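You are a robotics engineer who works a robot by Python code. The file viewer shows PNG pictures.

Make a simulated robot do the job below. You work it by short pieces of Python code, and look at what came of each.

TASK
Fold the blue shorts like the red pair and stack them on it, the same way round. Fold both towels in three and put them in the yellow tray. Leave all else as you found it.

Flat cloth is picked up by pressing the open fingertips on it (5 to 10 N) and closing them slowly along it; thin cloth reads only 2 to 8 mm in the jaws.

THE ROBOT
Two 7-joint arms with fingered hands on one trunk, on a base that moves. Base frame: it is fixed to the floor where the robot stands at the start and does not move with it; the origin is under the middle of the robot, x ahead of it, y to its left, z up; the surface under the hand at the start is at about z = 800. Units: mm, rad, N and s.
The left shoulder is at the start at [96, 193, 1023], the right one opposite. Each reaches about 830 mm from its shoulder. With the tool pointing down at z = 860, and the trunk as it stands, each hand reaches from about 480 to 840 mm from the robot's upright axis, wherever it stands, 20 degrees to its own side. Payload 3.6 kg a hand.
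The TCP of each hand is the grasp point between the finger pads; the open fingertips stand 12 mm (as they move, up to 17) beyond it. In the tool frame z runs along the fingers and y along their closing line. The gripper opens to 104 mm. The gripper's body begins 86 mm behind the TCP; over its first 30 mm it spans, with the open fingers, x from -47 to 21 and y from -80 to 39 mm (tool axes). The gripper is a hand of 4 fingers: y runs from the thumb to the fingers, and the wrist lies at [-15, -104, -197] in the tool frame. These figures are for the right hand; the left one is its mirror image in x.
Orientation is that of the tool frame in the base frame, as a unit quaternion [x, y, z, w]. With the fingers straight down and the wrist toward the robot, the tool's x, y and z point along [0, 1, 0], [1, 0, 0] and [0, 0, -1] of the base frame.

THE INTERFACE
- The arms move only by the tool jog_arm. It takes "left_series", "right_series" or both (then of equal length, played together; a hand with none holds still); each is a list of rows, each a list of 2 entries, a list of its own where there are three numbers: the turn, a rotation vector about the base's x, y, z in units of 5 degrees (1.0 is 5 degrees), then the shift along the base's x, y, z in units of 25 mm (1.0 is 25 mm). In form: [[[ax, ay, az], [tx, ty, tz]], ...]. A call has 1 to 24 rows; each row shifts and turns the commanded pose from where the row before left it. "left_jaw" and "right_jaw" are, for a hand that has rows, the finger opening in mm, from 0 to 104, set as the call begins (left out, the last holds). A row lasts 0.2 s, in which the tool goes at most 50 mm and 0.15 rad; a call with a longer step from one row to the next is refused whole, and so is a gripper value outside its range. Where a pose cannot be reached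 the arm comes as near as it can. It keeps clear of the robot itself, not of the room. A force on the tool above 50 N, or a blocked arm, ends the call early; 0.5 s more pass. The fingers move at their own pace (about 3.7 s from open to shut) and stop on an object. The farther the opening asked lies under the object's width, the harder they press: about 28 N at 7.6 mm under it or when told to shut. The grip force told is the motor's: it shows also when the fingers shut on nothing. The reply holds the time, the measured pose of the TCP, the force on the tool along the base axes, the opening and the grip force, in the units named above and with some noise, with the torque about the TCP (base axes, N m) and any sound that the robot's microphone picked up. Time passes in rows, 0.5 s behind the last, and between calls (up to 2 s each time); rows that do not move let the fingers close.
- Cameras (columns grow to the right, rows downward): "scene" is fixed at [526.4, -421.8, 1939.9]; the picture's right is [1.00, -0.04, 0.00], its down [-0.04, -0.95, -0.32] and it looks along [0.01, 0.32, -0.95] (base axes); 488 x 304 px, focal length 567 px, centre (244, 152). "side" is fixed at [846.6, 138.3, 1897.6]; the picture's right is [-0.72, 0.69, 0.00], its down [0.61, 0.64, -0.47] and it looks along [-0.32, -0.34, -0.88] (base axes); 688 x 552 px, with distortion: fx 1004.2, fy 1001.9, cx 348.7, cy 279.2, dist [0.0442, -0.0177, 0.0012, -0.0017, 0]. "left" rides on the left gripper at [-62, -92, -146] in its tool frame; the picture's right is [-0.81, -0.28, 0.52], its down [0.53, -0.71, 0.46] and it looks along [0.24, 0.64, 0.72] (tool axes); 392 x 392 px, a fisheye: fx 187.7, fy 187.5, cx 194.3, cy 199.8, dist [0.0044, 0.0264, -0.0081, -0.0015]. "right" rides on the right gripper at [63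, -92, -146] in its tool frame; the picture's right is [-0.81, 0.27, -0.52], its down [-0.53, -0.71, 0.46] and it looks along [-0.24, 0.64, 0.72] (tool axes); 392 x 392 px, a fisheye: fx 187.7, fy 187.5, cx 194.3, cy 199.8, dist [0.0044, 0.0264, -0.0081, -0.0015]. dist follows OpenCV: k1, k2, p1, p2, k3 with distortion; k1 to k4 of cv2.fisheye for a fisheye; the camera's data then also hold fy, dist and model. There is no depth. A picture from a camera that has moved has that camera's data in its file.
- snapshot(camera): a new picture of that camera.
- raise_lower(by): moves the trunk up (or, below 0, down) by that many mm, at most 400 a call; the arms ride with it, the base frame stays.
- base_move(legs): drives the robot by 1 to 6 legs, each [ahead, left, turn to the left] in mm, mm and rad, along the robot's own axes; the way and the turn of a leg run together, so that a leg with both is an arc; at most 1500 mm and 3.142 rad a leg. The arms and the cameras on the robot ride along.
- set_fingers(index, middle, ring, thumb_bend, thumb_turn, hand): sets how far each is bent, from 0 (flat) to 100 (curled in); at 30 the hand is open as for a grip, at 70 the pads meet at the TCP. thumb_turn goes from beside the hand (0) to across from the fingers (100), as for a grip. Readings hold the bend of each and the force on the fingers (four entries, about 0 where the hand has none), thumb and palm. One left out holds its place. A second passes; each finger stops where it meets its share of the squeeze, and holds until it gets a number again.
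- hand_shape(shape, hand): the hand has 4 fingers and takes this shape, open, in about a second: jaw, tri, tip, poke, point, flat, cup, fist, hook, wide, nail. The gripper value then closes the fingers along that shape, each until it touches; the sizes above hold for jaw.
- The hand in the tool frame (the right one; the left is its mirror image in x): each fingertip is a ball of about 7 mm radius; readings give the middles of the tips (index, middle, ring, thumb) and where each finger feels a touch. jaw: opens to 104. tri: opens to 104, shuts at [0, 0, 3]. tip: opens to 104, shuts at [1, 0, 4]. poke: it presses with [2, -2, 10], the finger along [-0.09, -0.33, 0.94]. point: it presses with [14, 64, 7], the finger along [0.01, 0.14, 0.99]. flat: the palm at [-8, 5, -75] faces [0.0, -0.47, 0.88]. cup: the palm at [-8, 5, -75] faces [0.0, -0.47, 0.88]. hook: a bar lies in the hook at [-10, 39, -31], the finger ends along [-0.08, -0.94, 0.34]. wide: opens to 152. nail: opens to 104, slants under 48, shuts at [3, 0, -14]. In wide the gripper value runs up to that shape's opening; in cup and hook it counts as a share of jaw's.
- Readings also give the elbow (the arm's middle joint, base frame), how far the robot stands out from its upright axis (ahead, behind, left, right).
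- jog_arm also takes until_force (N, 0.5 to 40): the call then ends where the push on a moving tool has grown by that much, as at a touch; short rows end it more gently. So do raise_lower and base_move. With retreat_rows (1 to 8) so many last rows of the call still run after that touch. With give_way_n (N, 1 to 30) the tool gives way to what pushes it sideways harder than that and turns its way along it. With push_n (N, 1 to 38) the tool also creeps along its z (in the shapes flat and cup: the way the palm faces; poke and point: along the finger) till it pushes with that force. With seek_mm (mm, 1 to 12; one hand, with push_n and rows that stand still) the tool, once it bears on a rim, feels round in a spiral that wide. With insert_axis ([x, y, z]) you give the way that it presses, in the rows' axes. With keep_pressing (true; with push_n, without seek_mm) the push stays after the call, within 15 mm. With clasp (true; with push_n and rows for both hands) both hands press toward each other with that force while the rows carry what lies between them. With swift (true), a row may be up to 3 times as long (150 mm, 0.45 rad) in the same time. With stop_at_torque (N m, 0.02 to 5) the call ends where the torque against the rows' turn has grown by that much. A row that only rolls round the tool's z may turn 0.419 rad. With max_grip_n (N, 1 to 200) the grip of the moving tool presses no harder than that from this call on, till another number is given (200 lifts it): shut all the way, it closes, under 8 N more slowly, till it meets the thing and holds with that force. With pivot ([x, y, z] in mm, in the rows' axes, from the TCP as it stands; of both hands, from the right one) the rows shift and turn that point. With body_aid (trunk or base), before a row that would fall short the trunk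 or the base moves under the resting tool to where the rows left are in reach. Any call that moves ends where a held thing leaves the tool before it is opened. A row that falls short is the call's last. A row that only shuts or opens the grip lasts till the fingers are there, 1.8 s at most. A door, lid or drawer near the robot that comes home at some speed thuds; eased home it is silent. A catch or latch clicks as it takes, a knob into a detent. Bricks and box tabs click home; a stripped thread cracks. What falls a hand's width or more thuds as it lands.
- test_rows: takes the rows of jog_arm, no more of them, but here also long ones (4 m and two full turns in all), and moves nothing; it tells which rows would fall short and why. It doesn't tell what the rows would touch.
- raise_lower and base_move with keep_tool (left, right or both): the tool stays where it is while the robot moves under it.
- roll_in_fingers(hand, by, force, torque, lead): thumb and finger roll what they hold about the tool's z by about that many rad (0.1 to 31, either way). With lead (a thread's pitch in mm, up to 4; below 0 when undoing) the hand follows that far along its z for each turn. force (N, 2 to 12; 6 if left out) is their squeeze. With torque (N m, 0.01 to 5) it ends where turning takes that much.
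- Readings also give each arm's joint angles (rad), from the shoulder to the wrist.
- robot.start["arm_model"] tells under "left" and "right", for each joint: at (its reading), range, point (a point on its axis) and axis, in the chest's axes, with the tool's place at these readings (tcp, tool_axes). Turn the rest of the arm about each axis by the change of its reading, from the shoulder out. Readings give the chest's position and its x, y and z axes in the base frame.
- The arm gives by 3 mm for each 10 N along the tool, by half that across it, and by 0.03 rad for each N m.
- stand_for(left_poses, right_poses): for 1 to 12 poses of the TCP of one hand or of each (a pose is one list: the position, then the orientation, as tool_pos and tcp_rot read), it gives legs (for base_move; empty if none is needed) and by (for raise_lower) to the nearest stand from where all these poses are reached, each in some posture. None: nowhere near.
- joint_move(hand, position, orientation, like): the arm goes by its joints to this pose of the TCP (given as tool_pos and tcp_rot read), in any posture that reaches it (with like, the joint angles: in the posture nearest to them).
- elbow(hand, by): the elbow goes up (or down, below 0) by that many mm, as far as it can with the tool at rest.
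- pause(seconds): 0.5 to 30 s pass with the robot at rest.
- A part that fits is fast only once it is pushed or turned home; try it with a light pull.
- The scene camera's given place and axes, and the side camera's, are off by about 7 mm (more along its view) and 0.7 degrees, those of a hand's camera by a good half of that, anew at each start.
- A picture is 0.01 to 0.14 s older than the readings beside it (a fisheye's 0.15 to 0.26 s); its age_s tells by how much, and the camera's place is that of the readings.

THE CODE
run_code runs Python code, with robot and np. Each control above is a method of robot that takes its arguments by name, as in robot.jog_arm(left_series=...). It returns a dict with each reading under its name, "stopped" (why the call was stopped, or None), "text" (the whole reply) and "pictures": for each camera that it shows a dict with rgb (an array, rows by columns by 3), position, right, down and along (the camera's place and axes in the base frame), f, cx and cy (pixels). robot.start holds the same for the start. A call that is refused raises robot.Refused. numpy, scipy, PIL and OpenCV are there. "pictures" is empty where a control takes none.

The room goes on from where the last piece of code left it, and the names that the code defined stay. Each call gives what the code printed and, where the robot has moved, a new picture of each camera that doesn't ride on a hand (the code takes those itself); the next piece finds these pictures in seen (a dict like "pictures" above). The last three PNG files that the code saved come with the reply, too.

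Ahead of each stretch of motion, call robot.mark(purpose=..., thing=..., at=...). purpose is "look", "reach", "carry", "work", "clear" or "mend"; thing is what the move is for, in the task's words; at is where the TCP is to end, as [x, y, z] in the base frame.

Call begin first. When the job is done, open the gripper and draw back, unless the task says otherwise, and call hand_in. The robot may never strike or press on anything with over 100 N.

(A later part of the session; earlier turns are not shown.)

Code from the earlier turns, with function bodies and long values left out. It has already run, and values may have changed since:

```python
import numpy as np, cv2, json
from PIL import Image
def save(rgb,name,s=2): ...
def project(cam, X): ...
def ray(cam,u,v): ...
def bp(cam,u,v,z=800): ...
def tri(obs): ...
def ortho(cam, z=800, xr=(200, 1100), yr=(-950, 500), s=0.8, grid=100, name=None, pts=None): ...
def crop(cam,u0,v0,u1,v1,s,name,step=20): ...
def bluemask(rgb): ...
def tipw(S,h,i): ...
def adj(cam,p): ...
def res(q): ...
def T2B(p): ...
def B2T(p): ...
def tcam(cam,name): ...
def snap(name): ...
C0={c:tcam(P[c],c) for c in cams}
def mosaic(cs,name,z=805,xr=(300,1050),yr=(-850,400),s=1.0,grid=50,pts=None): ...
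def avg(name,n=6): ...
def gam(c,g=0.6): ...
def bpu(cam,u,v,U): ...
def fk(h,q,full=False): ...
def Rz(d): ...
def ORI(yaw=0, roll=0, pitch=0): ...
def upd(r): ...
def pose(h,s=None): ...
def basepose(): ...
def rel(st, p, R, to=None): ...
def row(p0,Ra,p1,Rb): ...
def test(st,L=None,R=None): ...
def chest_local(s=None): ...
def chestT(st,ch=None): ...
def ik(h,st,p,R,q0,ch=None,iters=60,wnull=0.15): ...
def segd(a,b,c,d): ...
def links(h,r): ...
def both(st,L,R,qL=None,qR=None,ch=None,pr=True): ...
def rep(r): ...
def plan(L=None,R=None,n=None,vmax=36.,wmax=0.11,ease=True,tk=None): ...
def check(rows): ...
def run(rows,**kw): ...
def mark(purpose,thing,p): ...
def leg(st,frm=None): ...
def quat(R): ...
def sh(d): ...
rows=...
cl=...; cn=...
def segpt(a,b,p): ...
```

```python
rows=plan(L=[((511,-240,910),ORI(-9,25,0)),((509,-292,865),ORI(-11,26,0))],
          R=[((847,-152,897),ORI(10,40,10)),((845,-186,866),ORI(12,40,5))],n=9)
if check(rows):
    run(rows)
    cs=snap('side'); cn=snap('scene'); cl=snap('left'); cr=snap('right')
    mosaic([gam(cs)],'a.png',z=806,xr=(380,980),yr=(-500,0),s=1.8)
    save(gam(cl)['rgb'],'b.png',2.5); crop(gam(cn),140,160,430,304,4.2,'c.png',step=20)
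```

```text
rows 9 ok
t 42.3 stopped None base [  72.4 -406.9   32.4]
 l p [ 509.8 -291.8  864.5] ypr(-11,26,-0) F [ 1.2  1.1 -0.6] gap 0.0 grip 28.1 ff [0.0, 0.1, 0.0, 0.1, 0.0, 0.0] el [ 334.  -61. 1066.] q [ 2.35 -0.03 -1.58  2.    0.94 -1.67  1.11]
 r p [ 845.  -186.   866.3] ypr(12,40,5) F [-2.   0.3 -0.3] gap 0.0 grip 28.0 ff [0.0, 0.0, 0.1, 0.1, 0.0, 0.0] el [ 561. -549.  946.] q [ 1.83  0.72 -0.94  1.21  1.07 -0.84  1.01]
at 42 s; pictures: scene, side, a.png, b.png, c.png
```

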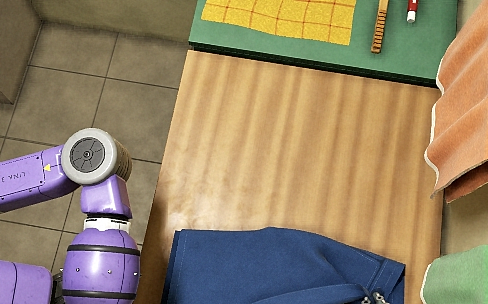

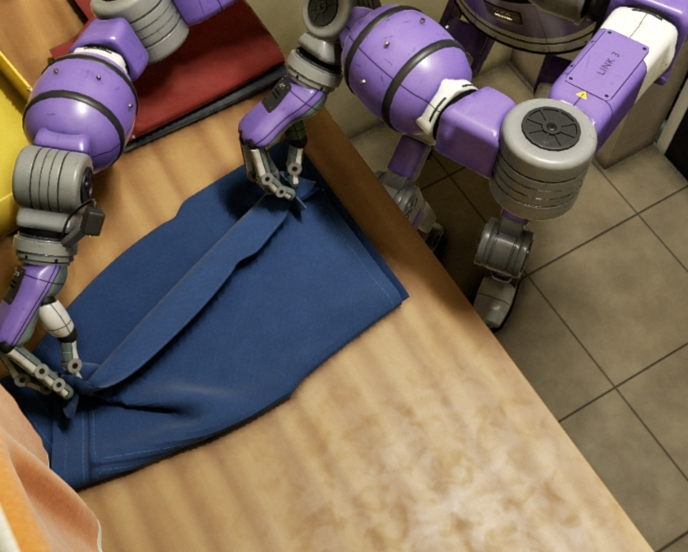

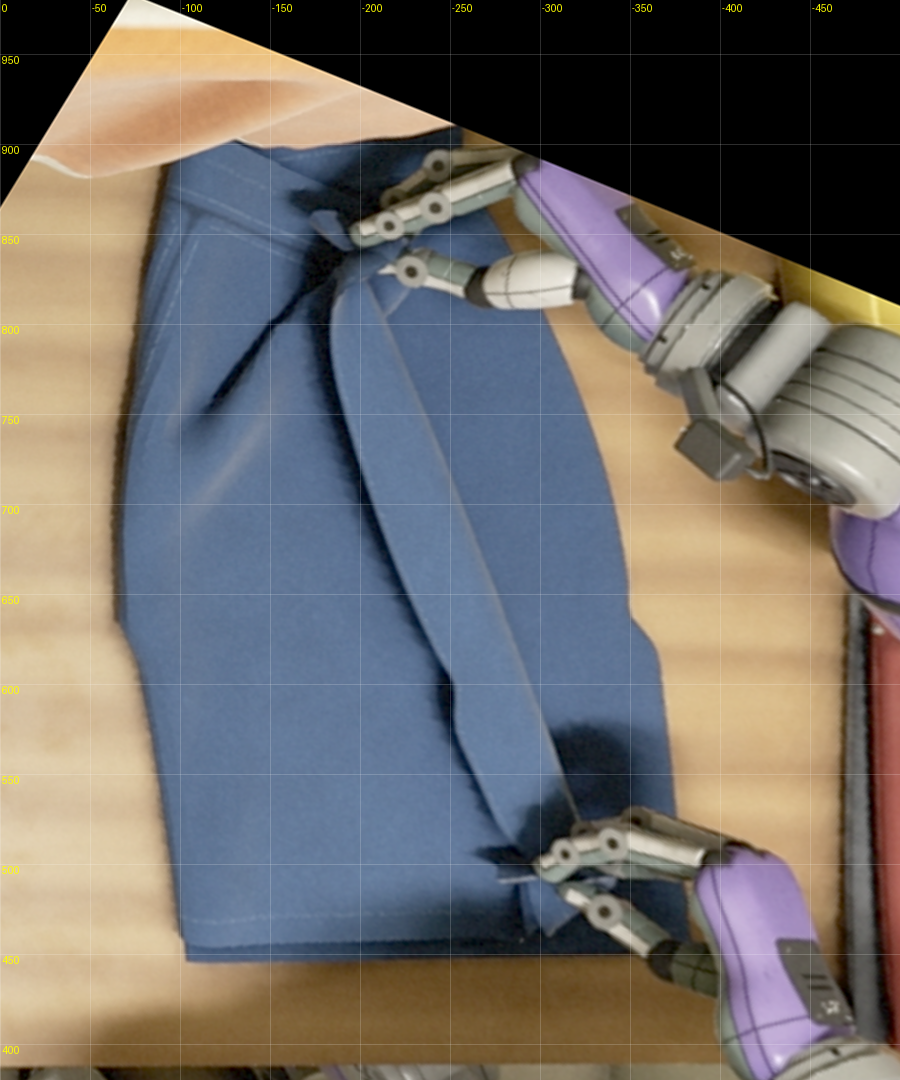

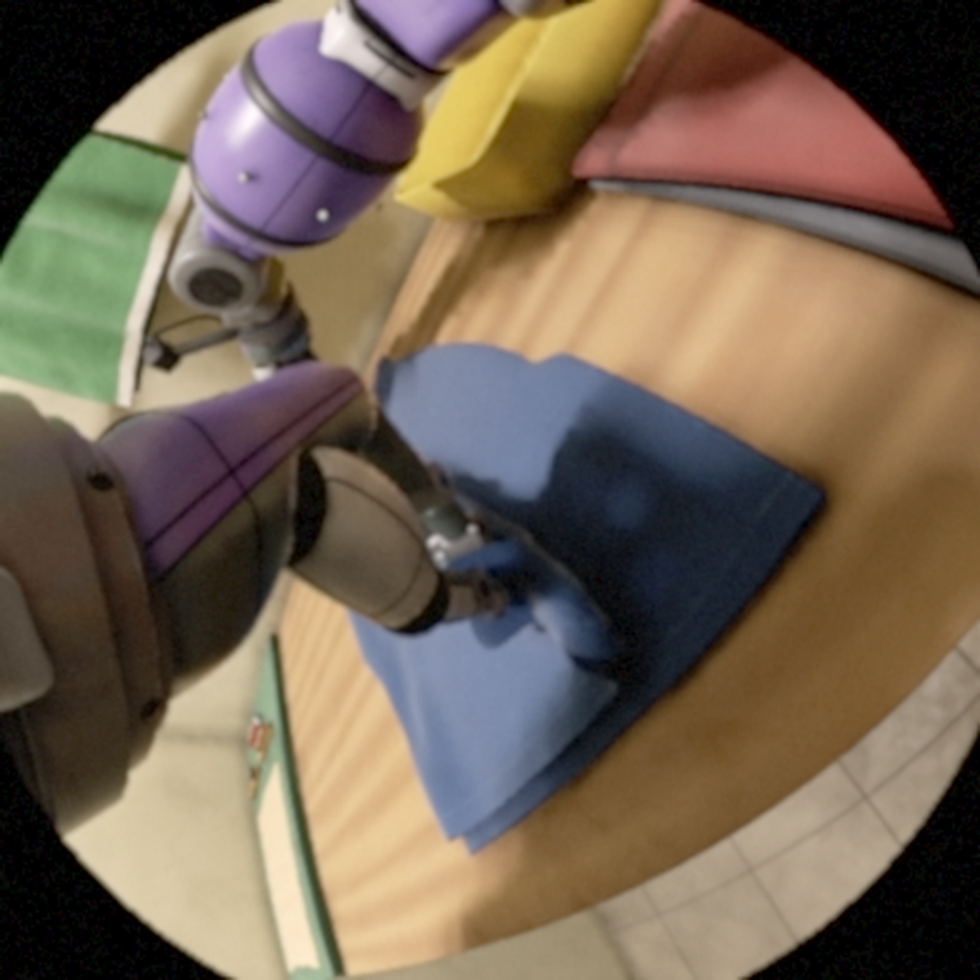

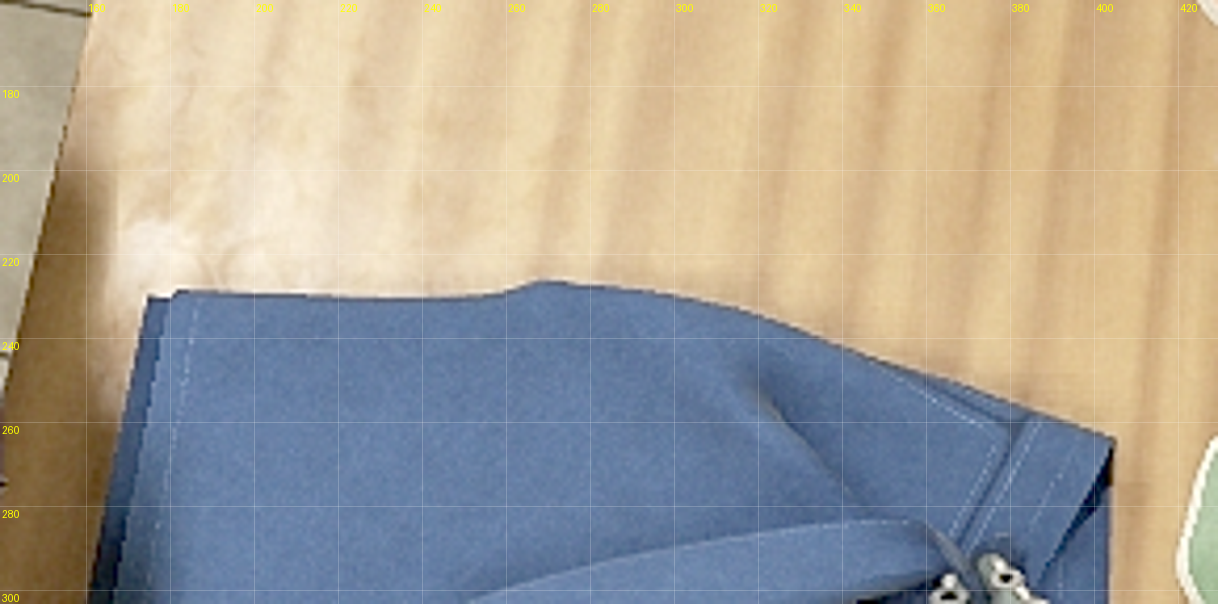

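```python
rows=plan(L=[((509,-330,832),ORI(-12,28,0))],R=[((847,-200,838),ORI(10,40,0))],n=5)
if check(rows):
    run(rows)
    mark('clear','blue shorts',(500,-345,880))
    ls=[sh((-1.5,-1,0.3))]*9; rs=[sh((2.5,-1,0.3))]*9
    r=robot.jog_arm(left_series=ls,right_series=rs,left_jaw=50,right_jaw=50); rep(r)
    cs=snap('side'); cn=snap('scene'); cl=snap('left'); cr=snap('right')
    mosaic([gam(cs)],'a.png',z=806,xr=(380,980),yr=(-500,0),s=1.8)
    save(gam(cl)['rgb'],'b.png',2.5); save(gam(cr)['rgb'],'c.png',2.5)
```

```text
rows 5 ok
t 43.7 stopped None base [  72.4 -406.9   32.4]
 l p [ 509.4 -328.6  833. ] ypr(-12,28,0) F [ 3.3  2.5 -0.1] gap 0.0 grip 28.2 ff [0.0, 0.0, 0.0, 0.0, 0.0, 0.0] el [ 351. -100. 1047.] q [ 2.31 -0.17 -1.65  1.94  0.87 -1.7   1.16]
 r p [ 846.6 -200.3  837.4] ypr(10,40,-0) F [-4.8 -0.6  0.4] gap 0.0 grip 27.7 ff [0.1, 0.0, 0.0, 0.1, 0.0, 0.1] el [ 560. -553.  940.] q [ 1.81  0.73 -0.95  1.14  1.19 -0.83  0.9 ]
t 46.0 stopped None base [  72.4 -406.9   32.4]
 l p [ 494.7 -339.4  834.7] ypr(-12,28,0) F [-1.   0.1 -0.5] gap 50.2 grip 0.0 ff [0.1, 0.0, 0.0, 0.0, 0.0, 0.1] el [ 354. -109. 1047.] q [ 2.3  -0.2  -1.64  1.97  0.88 -1.75  1.2 ]
 r p [ 869.5 -208.4  840.8] ypr(10,40,0) F [-0.7  1.   0.2] gap 50.4 grip 0.0 ff [0.1, 0.0, 0.1, 0.0, 0.0, 0.0] el [ 563. -539.  946.] q [ 1.84  0.68 -0.92  1.    1.26 -0.83  0.76]
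at 46 s; pictures: scene, side, a.png, b.png, c.png
```

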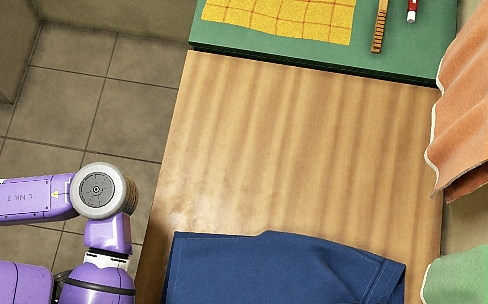

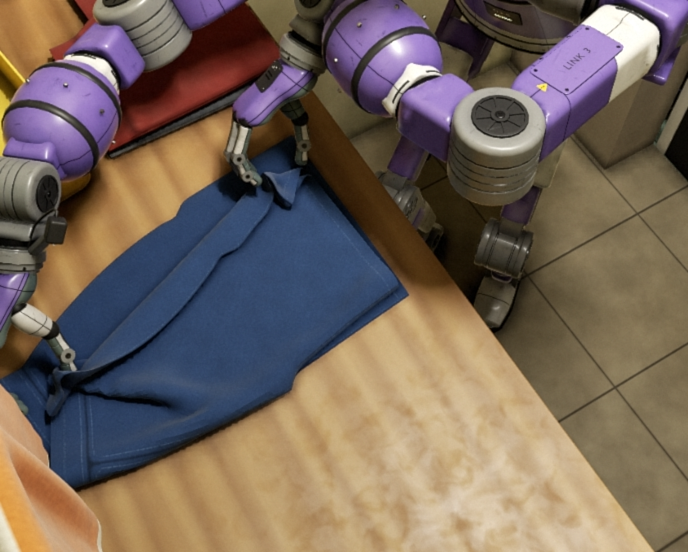

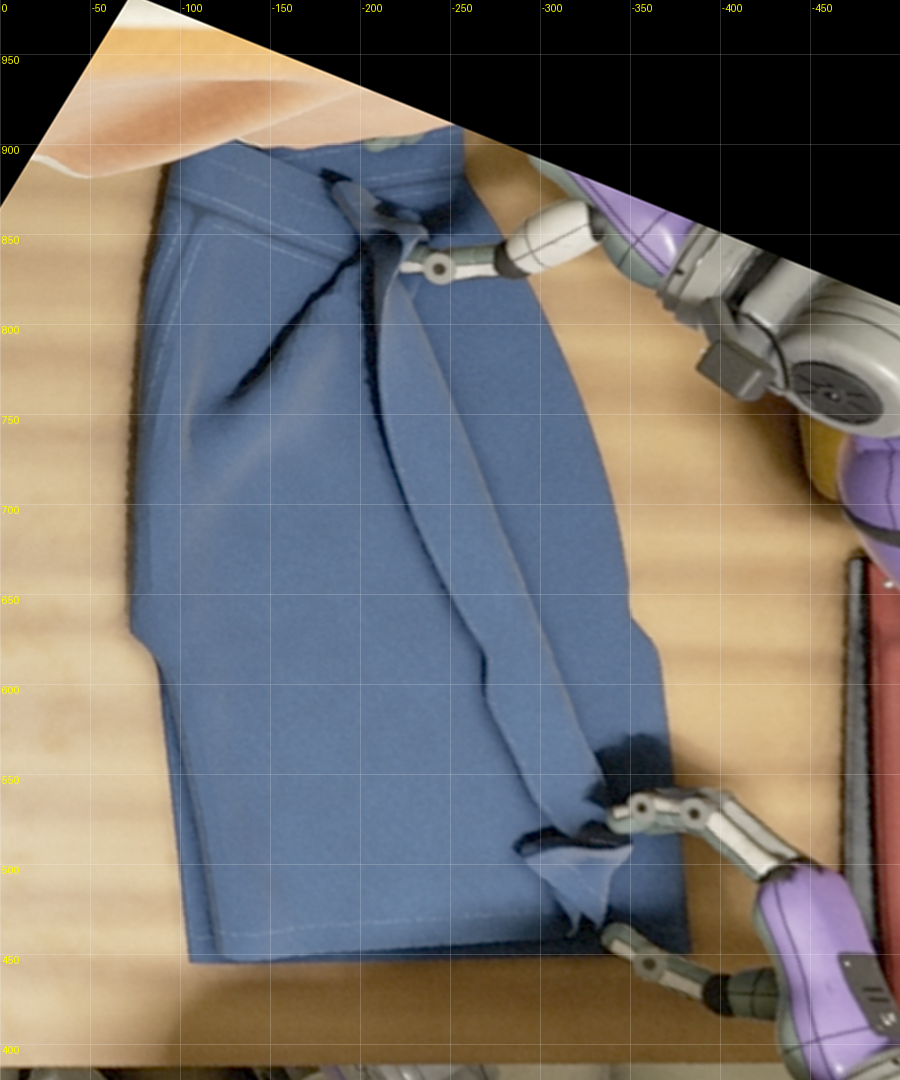

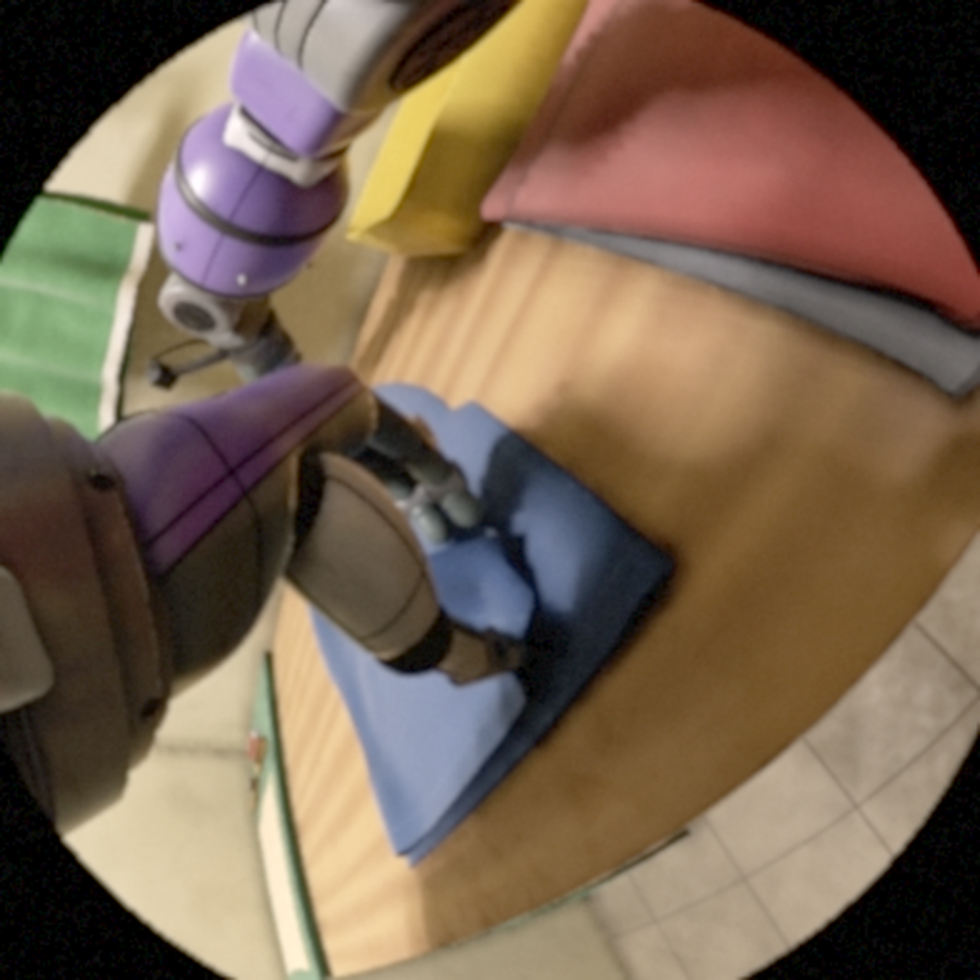

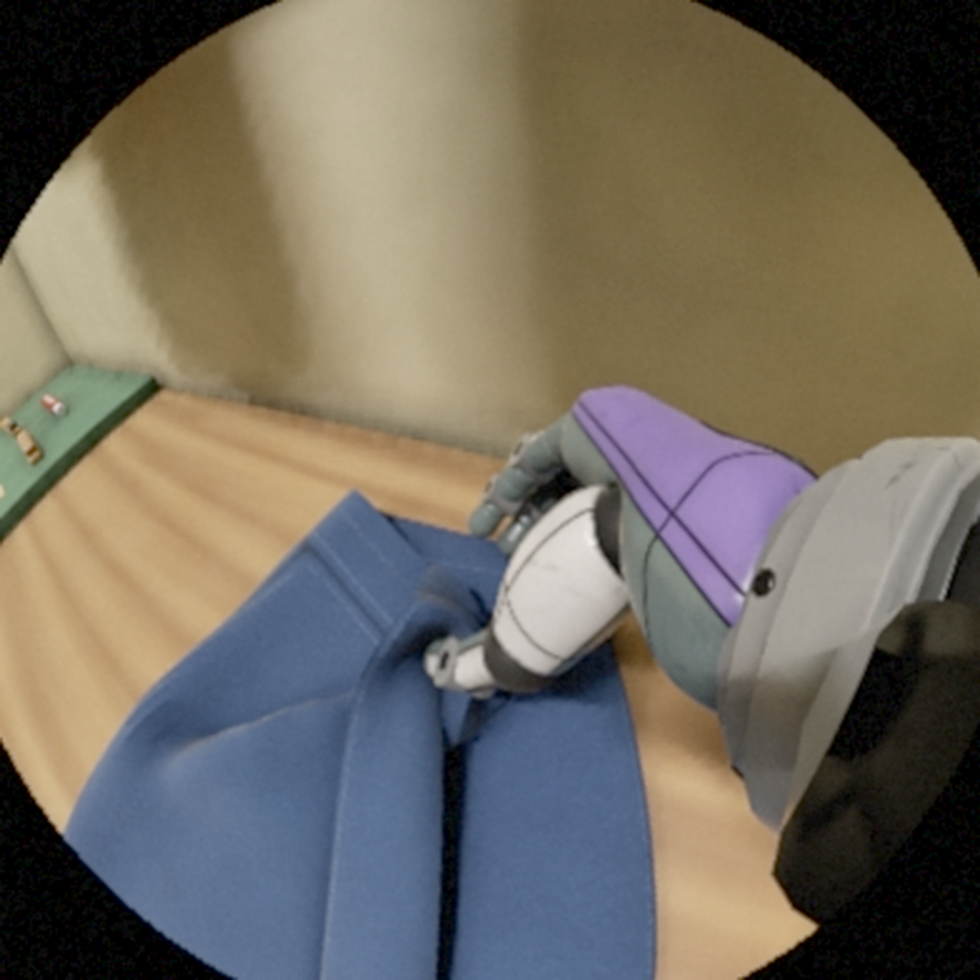

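```python
rows=plan(L=[((492,-350,865),ORI(-10,20,0)),((500,-335,900),ORI(-8,5,0))],R=[((872,-222,868),ORI(10,32,0)),((860,-235,895),ORI(10,10,5))],n=7)
if check(rows):
    run(rows)
    cs=avg('side',3); cn=snap('scene'); cl=snap('left'); cr=snap('right')
    mosaic([gam(cs)],'a.png',z=806,xr=(380,980),yr=(-500,0),s=1.8)
    save(gam(cl)['rgb'],'b.png',2.5); save(gam(cr)['rgb'],'c.png',2.5)
```

```text
rows 7 ok
t 47.7 stopped None base [  72.4 -406.9   32.4]
 l p [ 499.7 -334.8  900.4] ypr(-8,5,-0) F [-0.2 -0.6  0. ] gap 50.2 grip 0.1 ff [0.0, 0.0, 0.1, 0.1, 0.0, 0.0] el [ 324.  -43. 1072.] q [ 2.35  0.04 -1.43  2.    1.12 -1.52  1.24]
 r p [ 860.1 -235.6  894.4] ypr(10,9,5) F [0.5 0.3 0.3] gap 50.4 grip 0.0 ff [0.0, 0.1, 0.0, 0.1, 0.0, 0.0] el [ 572. -520. 1005.] q [ 2.1   0.65 -1.15  1.13  0.89 -1.24  0.9 ]
at 48 s; pictures: scene, side, a.png, b.png, c.png
```

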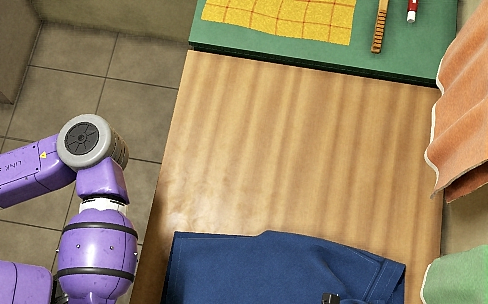

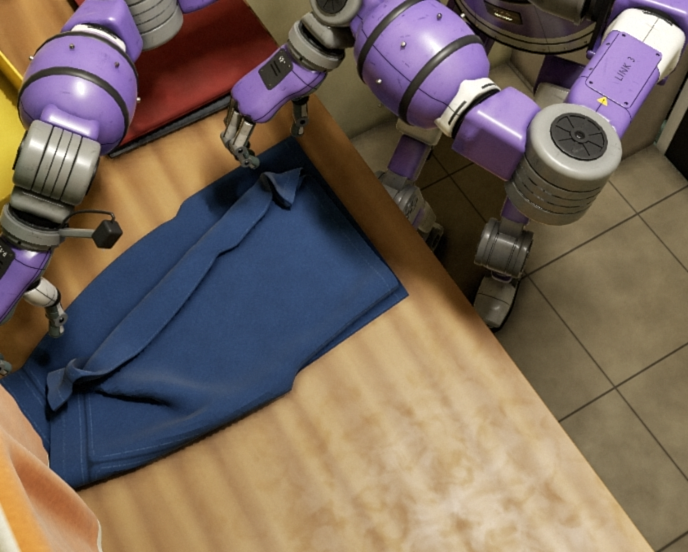

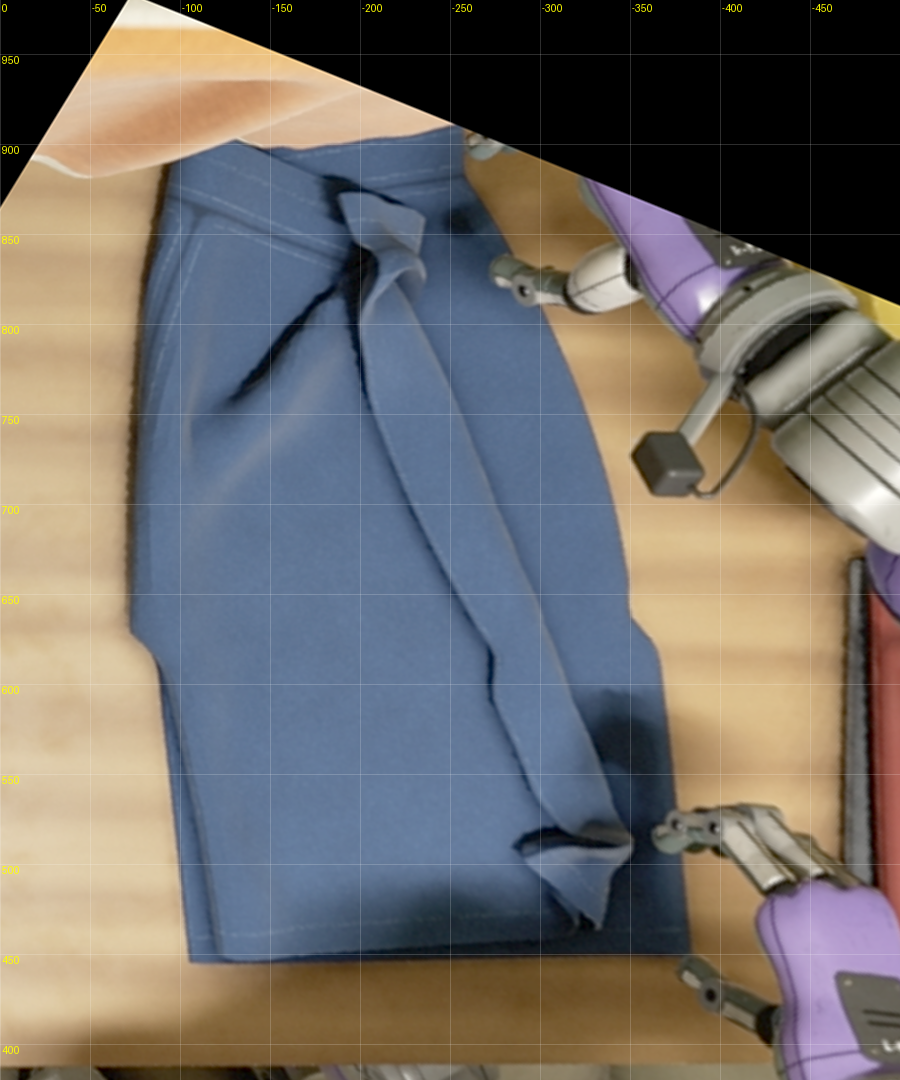

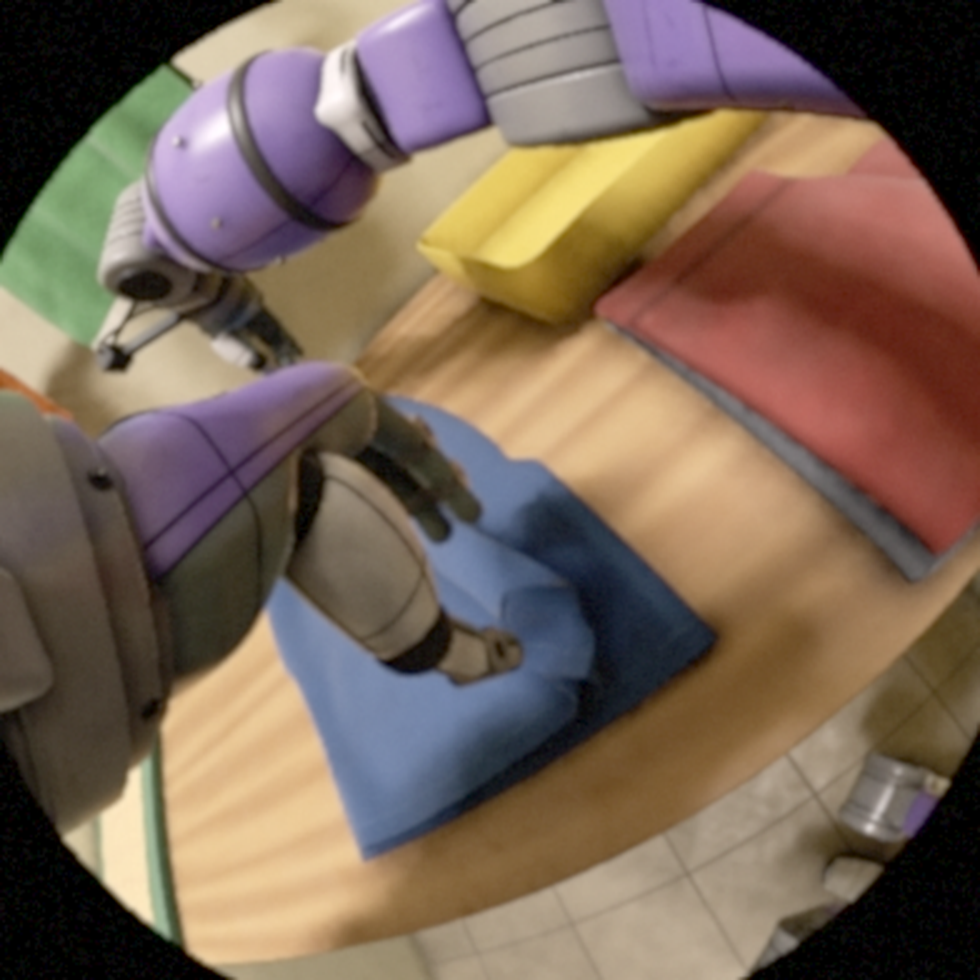

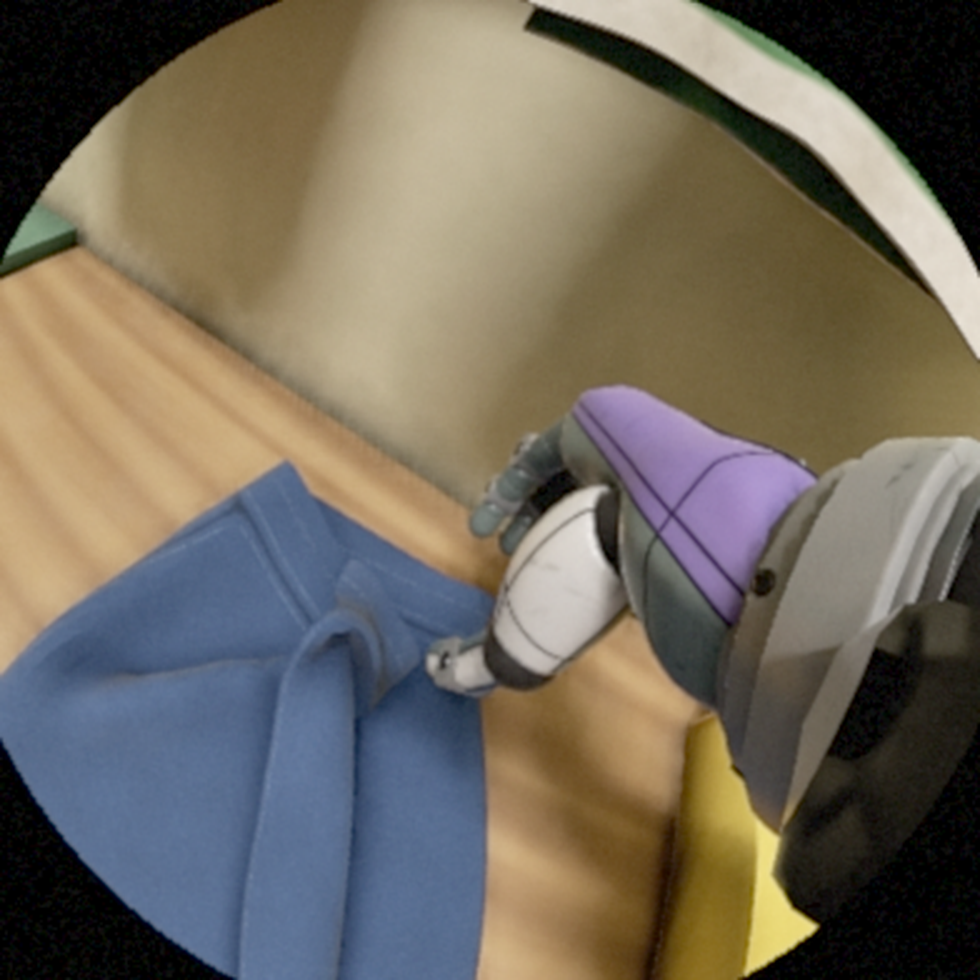

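```python
cs=avg('side',8); cl=avg('left',8); cr=avg('right',8)
def enh(c,lo=10,hi=150):
    d=dict(c); g=c['rgb'].astype(float)
    d['rgb']=(np.clip((g-lo)/(hi-lo),0,1)**0.75*255).astype(np.uint8); return d
def multi(items,name):
    ims=[]
    for cam,b,s,step in items:
        crop(cam,*b,s,'/tmp/_t.png',step); ims.append(Image.open('/tmp/_t.png').copy())
    I=Image.new('RGB',(sum(i.width for i in ims),max(i.height for i in ims))); x=0
    for i in ims: I.paste(i,(x,0)); x+=i.width
    I.save(name)
multi([(enh(cs,5,130),(235,140,335,240),7,10),(enh(cl,5,160),(170,205,270,305),7,10)],'a.png')
multi([(enh(cs,5,130),(25,335,125,435),7,10),(enh(cr,5,160),(100,200,200,300),7,10)],'b.png')
```

```text
at 48 s; pictures: a.png, _t.png, b.png
```

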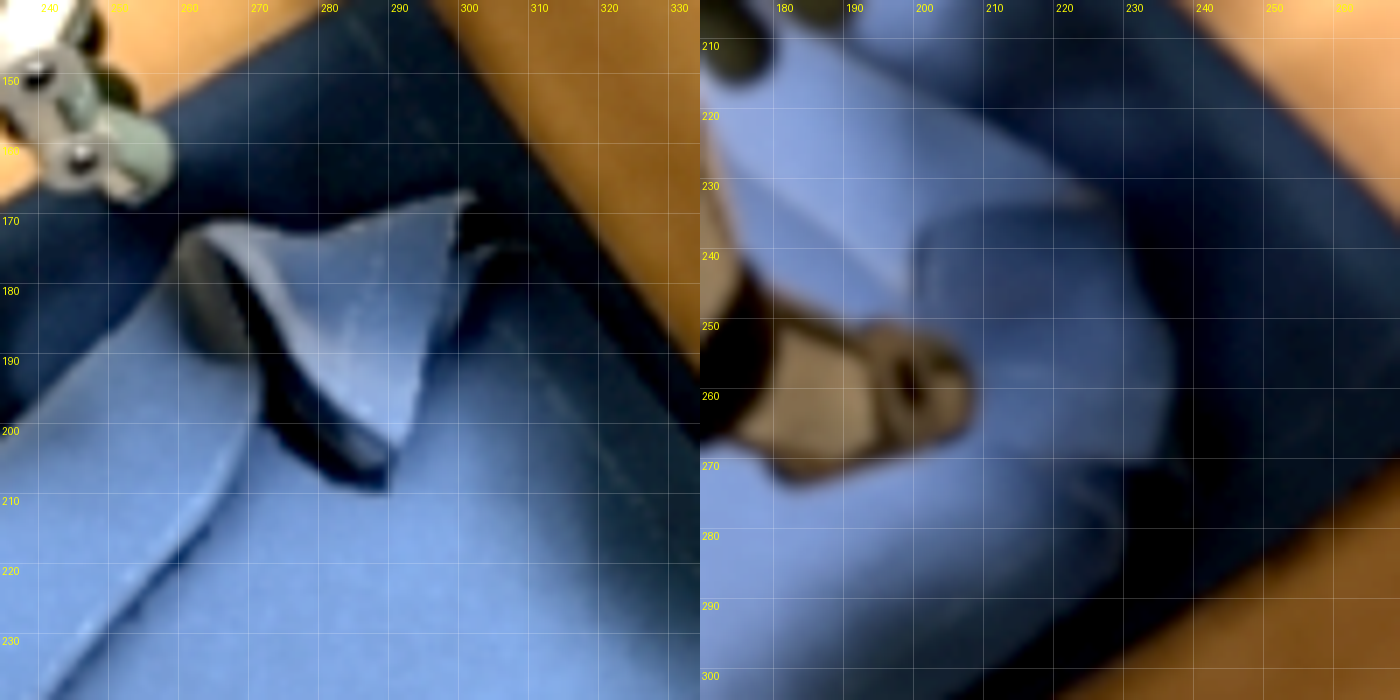

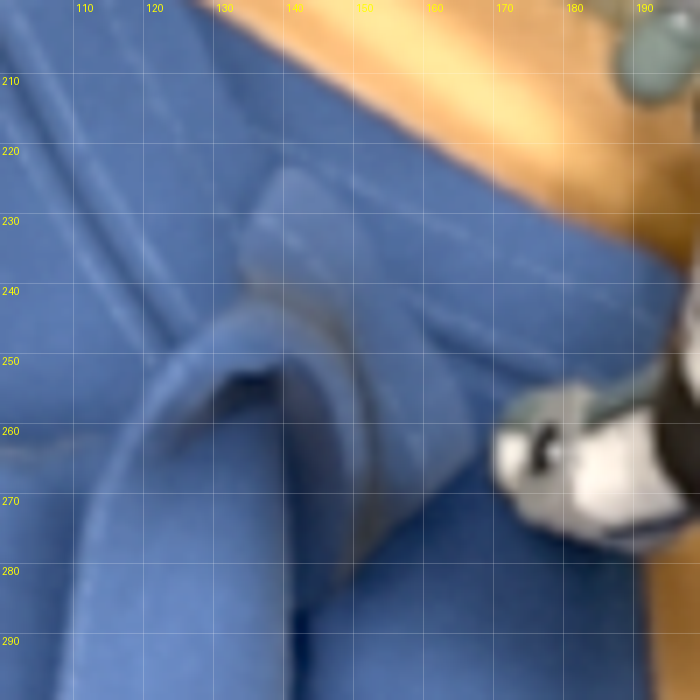

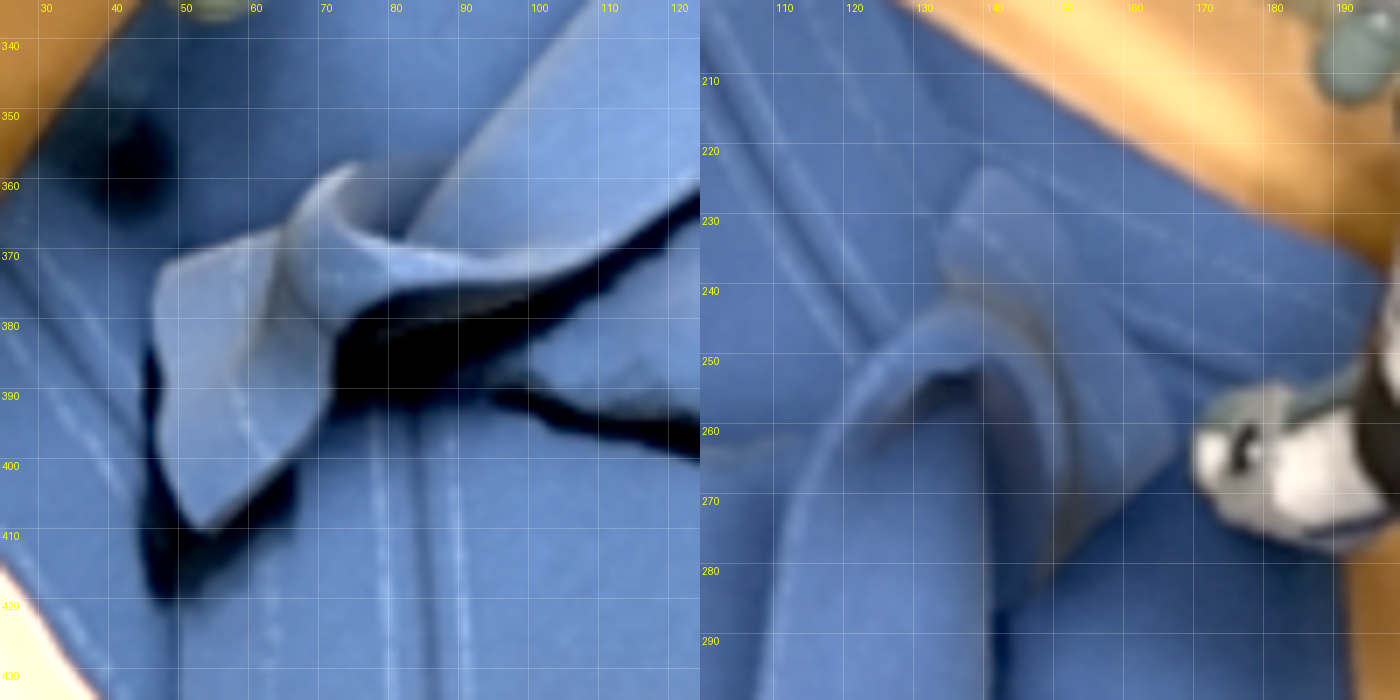

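```python
print('waist tip',tri([(cs,53,410.5),(cr,140.5,223.5)]))
print('waist fold pt',tri([(cs,47.5,373),(cr,167,264)]))
print('waist pleat',tri([(cs,72,381),(cr,135,245)]))
print('waist pleat root',tri([(cs,75,358.5),(cr,148,282)]))
print('waist centre', tri([(cs,53,488),(cr,115.5,184)]))
print('hem ridge right',tri([(cs,263,172),(cl,228,233)]))
print('hem fold pt',tri([(cs,301,167),(cl,235,271)]))
print('hem ridge left',tri([(cs,279,192),(cl,201,238)]))
print('D',tri([(cs,291.5,135),(cl,287,254)]))
print('B',tri([(cs,400,287),(cl,146,340)]))
for z in (815,825,835): print(bp(cs,291,204,z).round())
```

```text
waist tip (array([ 871. , -176.1,  837.9]), array([1.1, 1.1]))
waist fold pt (array([ 859.3, -234.9,  807.8]), array([0.1, 0.1]))
waist pleat (array([ 837.3, -190.2,  850.6]), array([0.5, 0.5]))
waist pleat root (array([ 821.8, -227.3,  819.5]), array([3.4, 3.4]))
waist centre (array([ 908.6, -102. ,  823.6]), array([2.7, 2.7]))
hem ridge right (array([ 515.4, -345.6,  819.2]), array([2.2, 2.2]))
hem fold pt (array([ 468.4, -326.9,  817.4]), array([0.5, 0.5]))
hem ridge left (array([ 521.8, -308.1,  832. ]), array([10.8, 10.8]))
D (array([ 448.5, -389.2,  798.7]), array([1.2, 1.2]))
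B (array([ 449.4, -119.6,  806.1]), array([0.8, 0.8]))
[ 506. -286.  815.]
[ 509. -280.  825.]
[ 511. -275.  835.]
at 48 s; pictures: none, as the robot has not moved
```

```python
rows=plan(L=[((516,-262,865),ORI(-12,0,0)),((519,-250,828),ORI(-18,0,0)),((511,-272,822),ORI(-20,0,0)),((482,-345,822),ORI(-20,0,0))],n=16,tk=[0,0.35,0.55,0.68,1])
if check(rows):
    mark('mend','blue shorts',(460,-400,822))
    run(rows,left_jaw=4)
    cs=avg('side',4); cl=avg('left',4)
    multi([(enh(cs,5,150),(200,110,350,260),5,10),(enh(cl,5,180),(150,160,300,310),5,10)],'a.png')
```

```text
rows 16 ok
t 51.5 stopped None base [  72.4 -406.9   32.4]
 l p [ 482.5 -344.9  821.8] ypr(-20,0,-0) F [ 0.1  0.1 -0.5] gap 4.8 grip 0.0 ff [0.0, 0.1, 0.1, 0.1, 0.0, 0.0] el [ 312.  -18. 1002.] q [ 2.14  0.12 -1.53  2.09  0.96 -1.33  1.1 ]
 r p [ 860.  -235.5  895.3] ypr(10,10,5) F [0.4 0.4 0.3] gap 50.4 grip 0.1 ff [0.0, 0.0, 0.0, 0.0, 0.0, 0.0] el [ 572. -519. 1005.] q [ 2.1   0.65 -1.15  1.13  0.89 -1.24  0.9 ]
at 52 s; pictures: scene, side, _t.png, a.png
```

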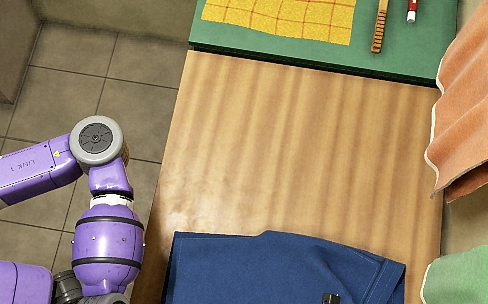

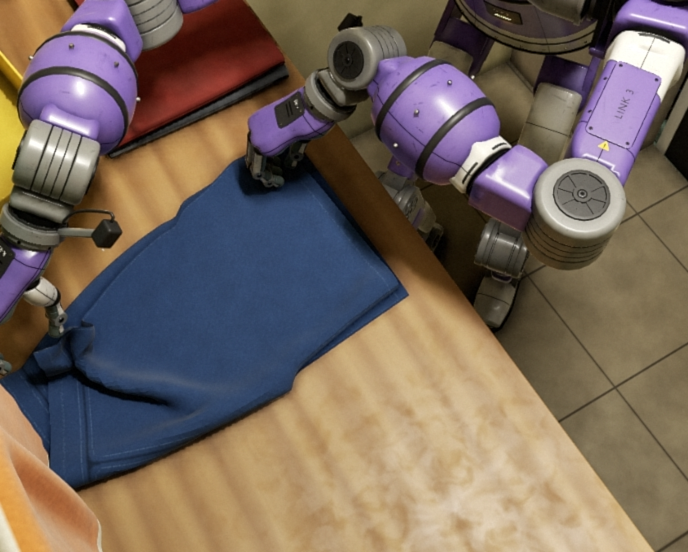

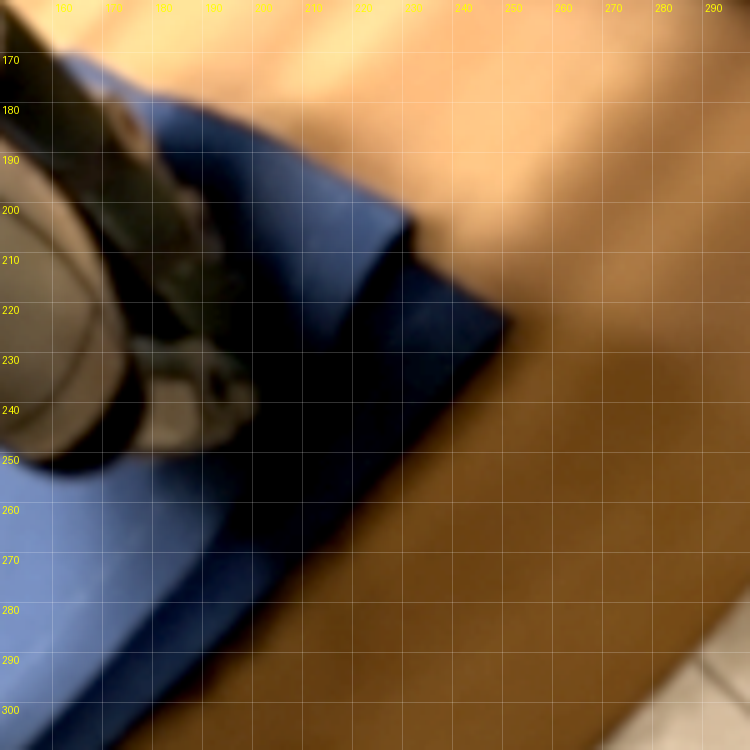

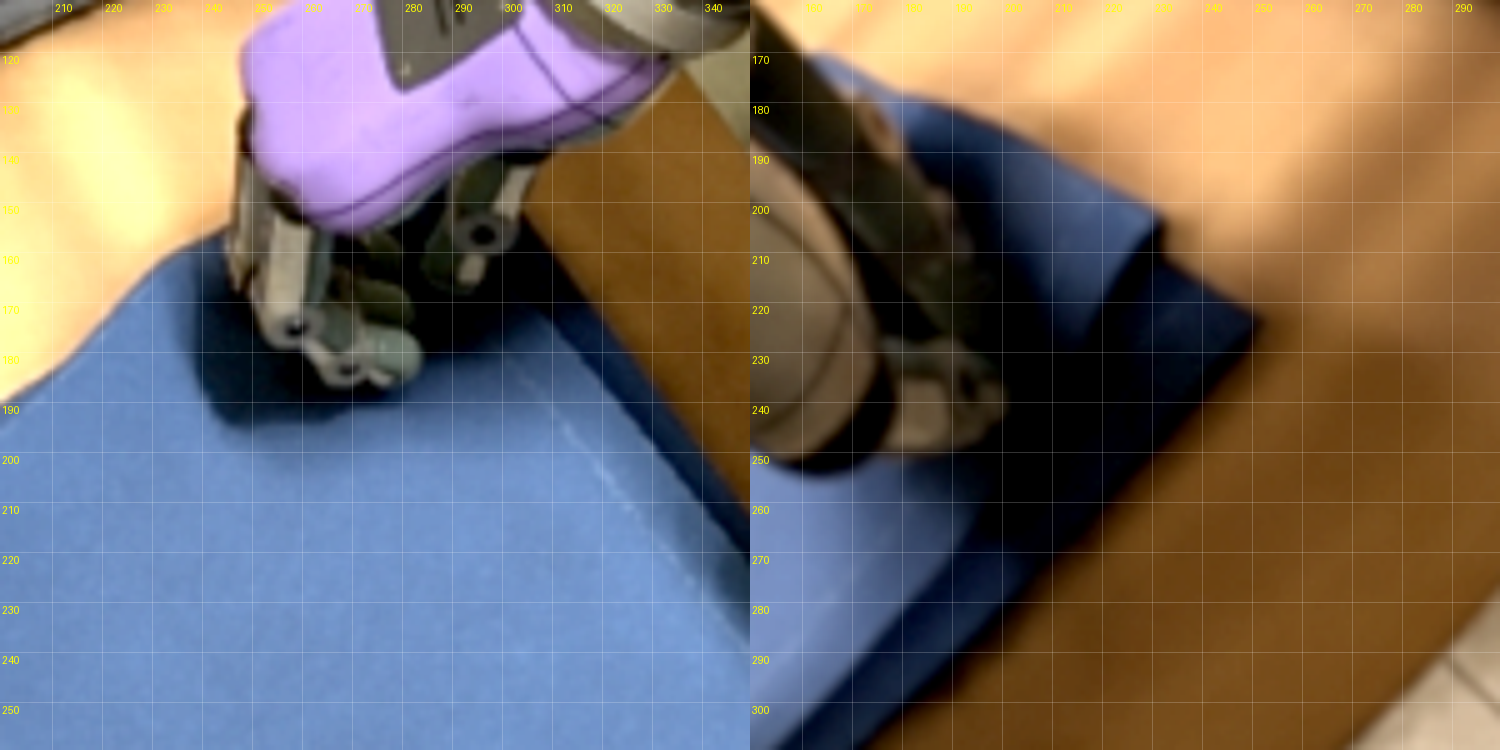

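```python
rows=plan(L=[((466,-385,822),ORI(-20,0,0)),((462,-398,845),ORI(-20,0,0)),((470,-385,890),ORI(-20,0,0))],n=9)
if check(rows):
    run(rows)
    cs=avg('side',4); cl=avg('left',4); cr=avg('right',4)
    multi([(enh(cs,5,150),(0,300,150,500),5,10),(enh(cr,5,180),(80,160,240,330),5,10)],'b.png')
    mosaic([gam(cs)],'a.png',z=806,xr=(380,980),yr=(-500,0),s=1.8)
    save(gam(cl)['rgb'],'c.png',2.5)
```

```text
rows 9 ok
t 54.2 stopped None base [  72.4 -406.9   32.4]
 l p [ 470.  -385.8  890.9] ypr(-20,-0,0) F [ 0.2 -0.3  0. ] gap 4.8 grip 0.0 ff [0.0, 0.1, 0.1, 0.1, 0.1, 0.0] el [ 330.  -50. 1056.] q [ 2.3   0.   -1.42  2.06  1.13 -1.4   1.18]
 r p [ 860.1 -235.6  895. ] ypr(10,10,5) F [ 0.3 -0.   0.3] gap 50.4 grip 0.1 ff [0.0, 0.0, 0.0, 0.0, 0.0, 0.0] el [ 572. -519. 1006.] q [ 2.1   0.65 -1.15  1.13  0.89 -1.23  0.9 ]
at 54 s; pictures: scene, side, b.png, a.png, c.png
```

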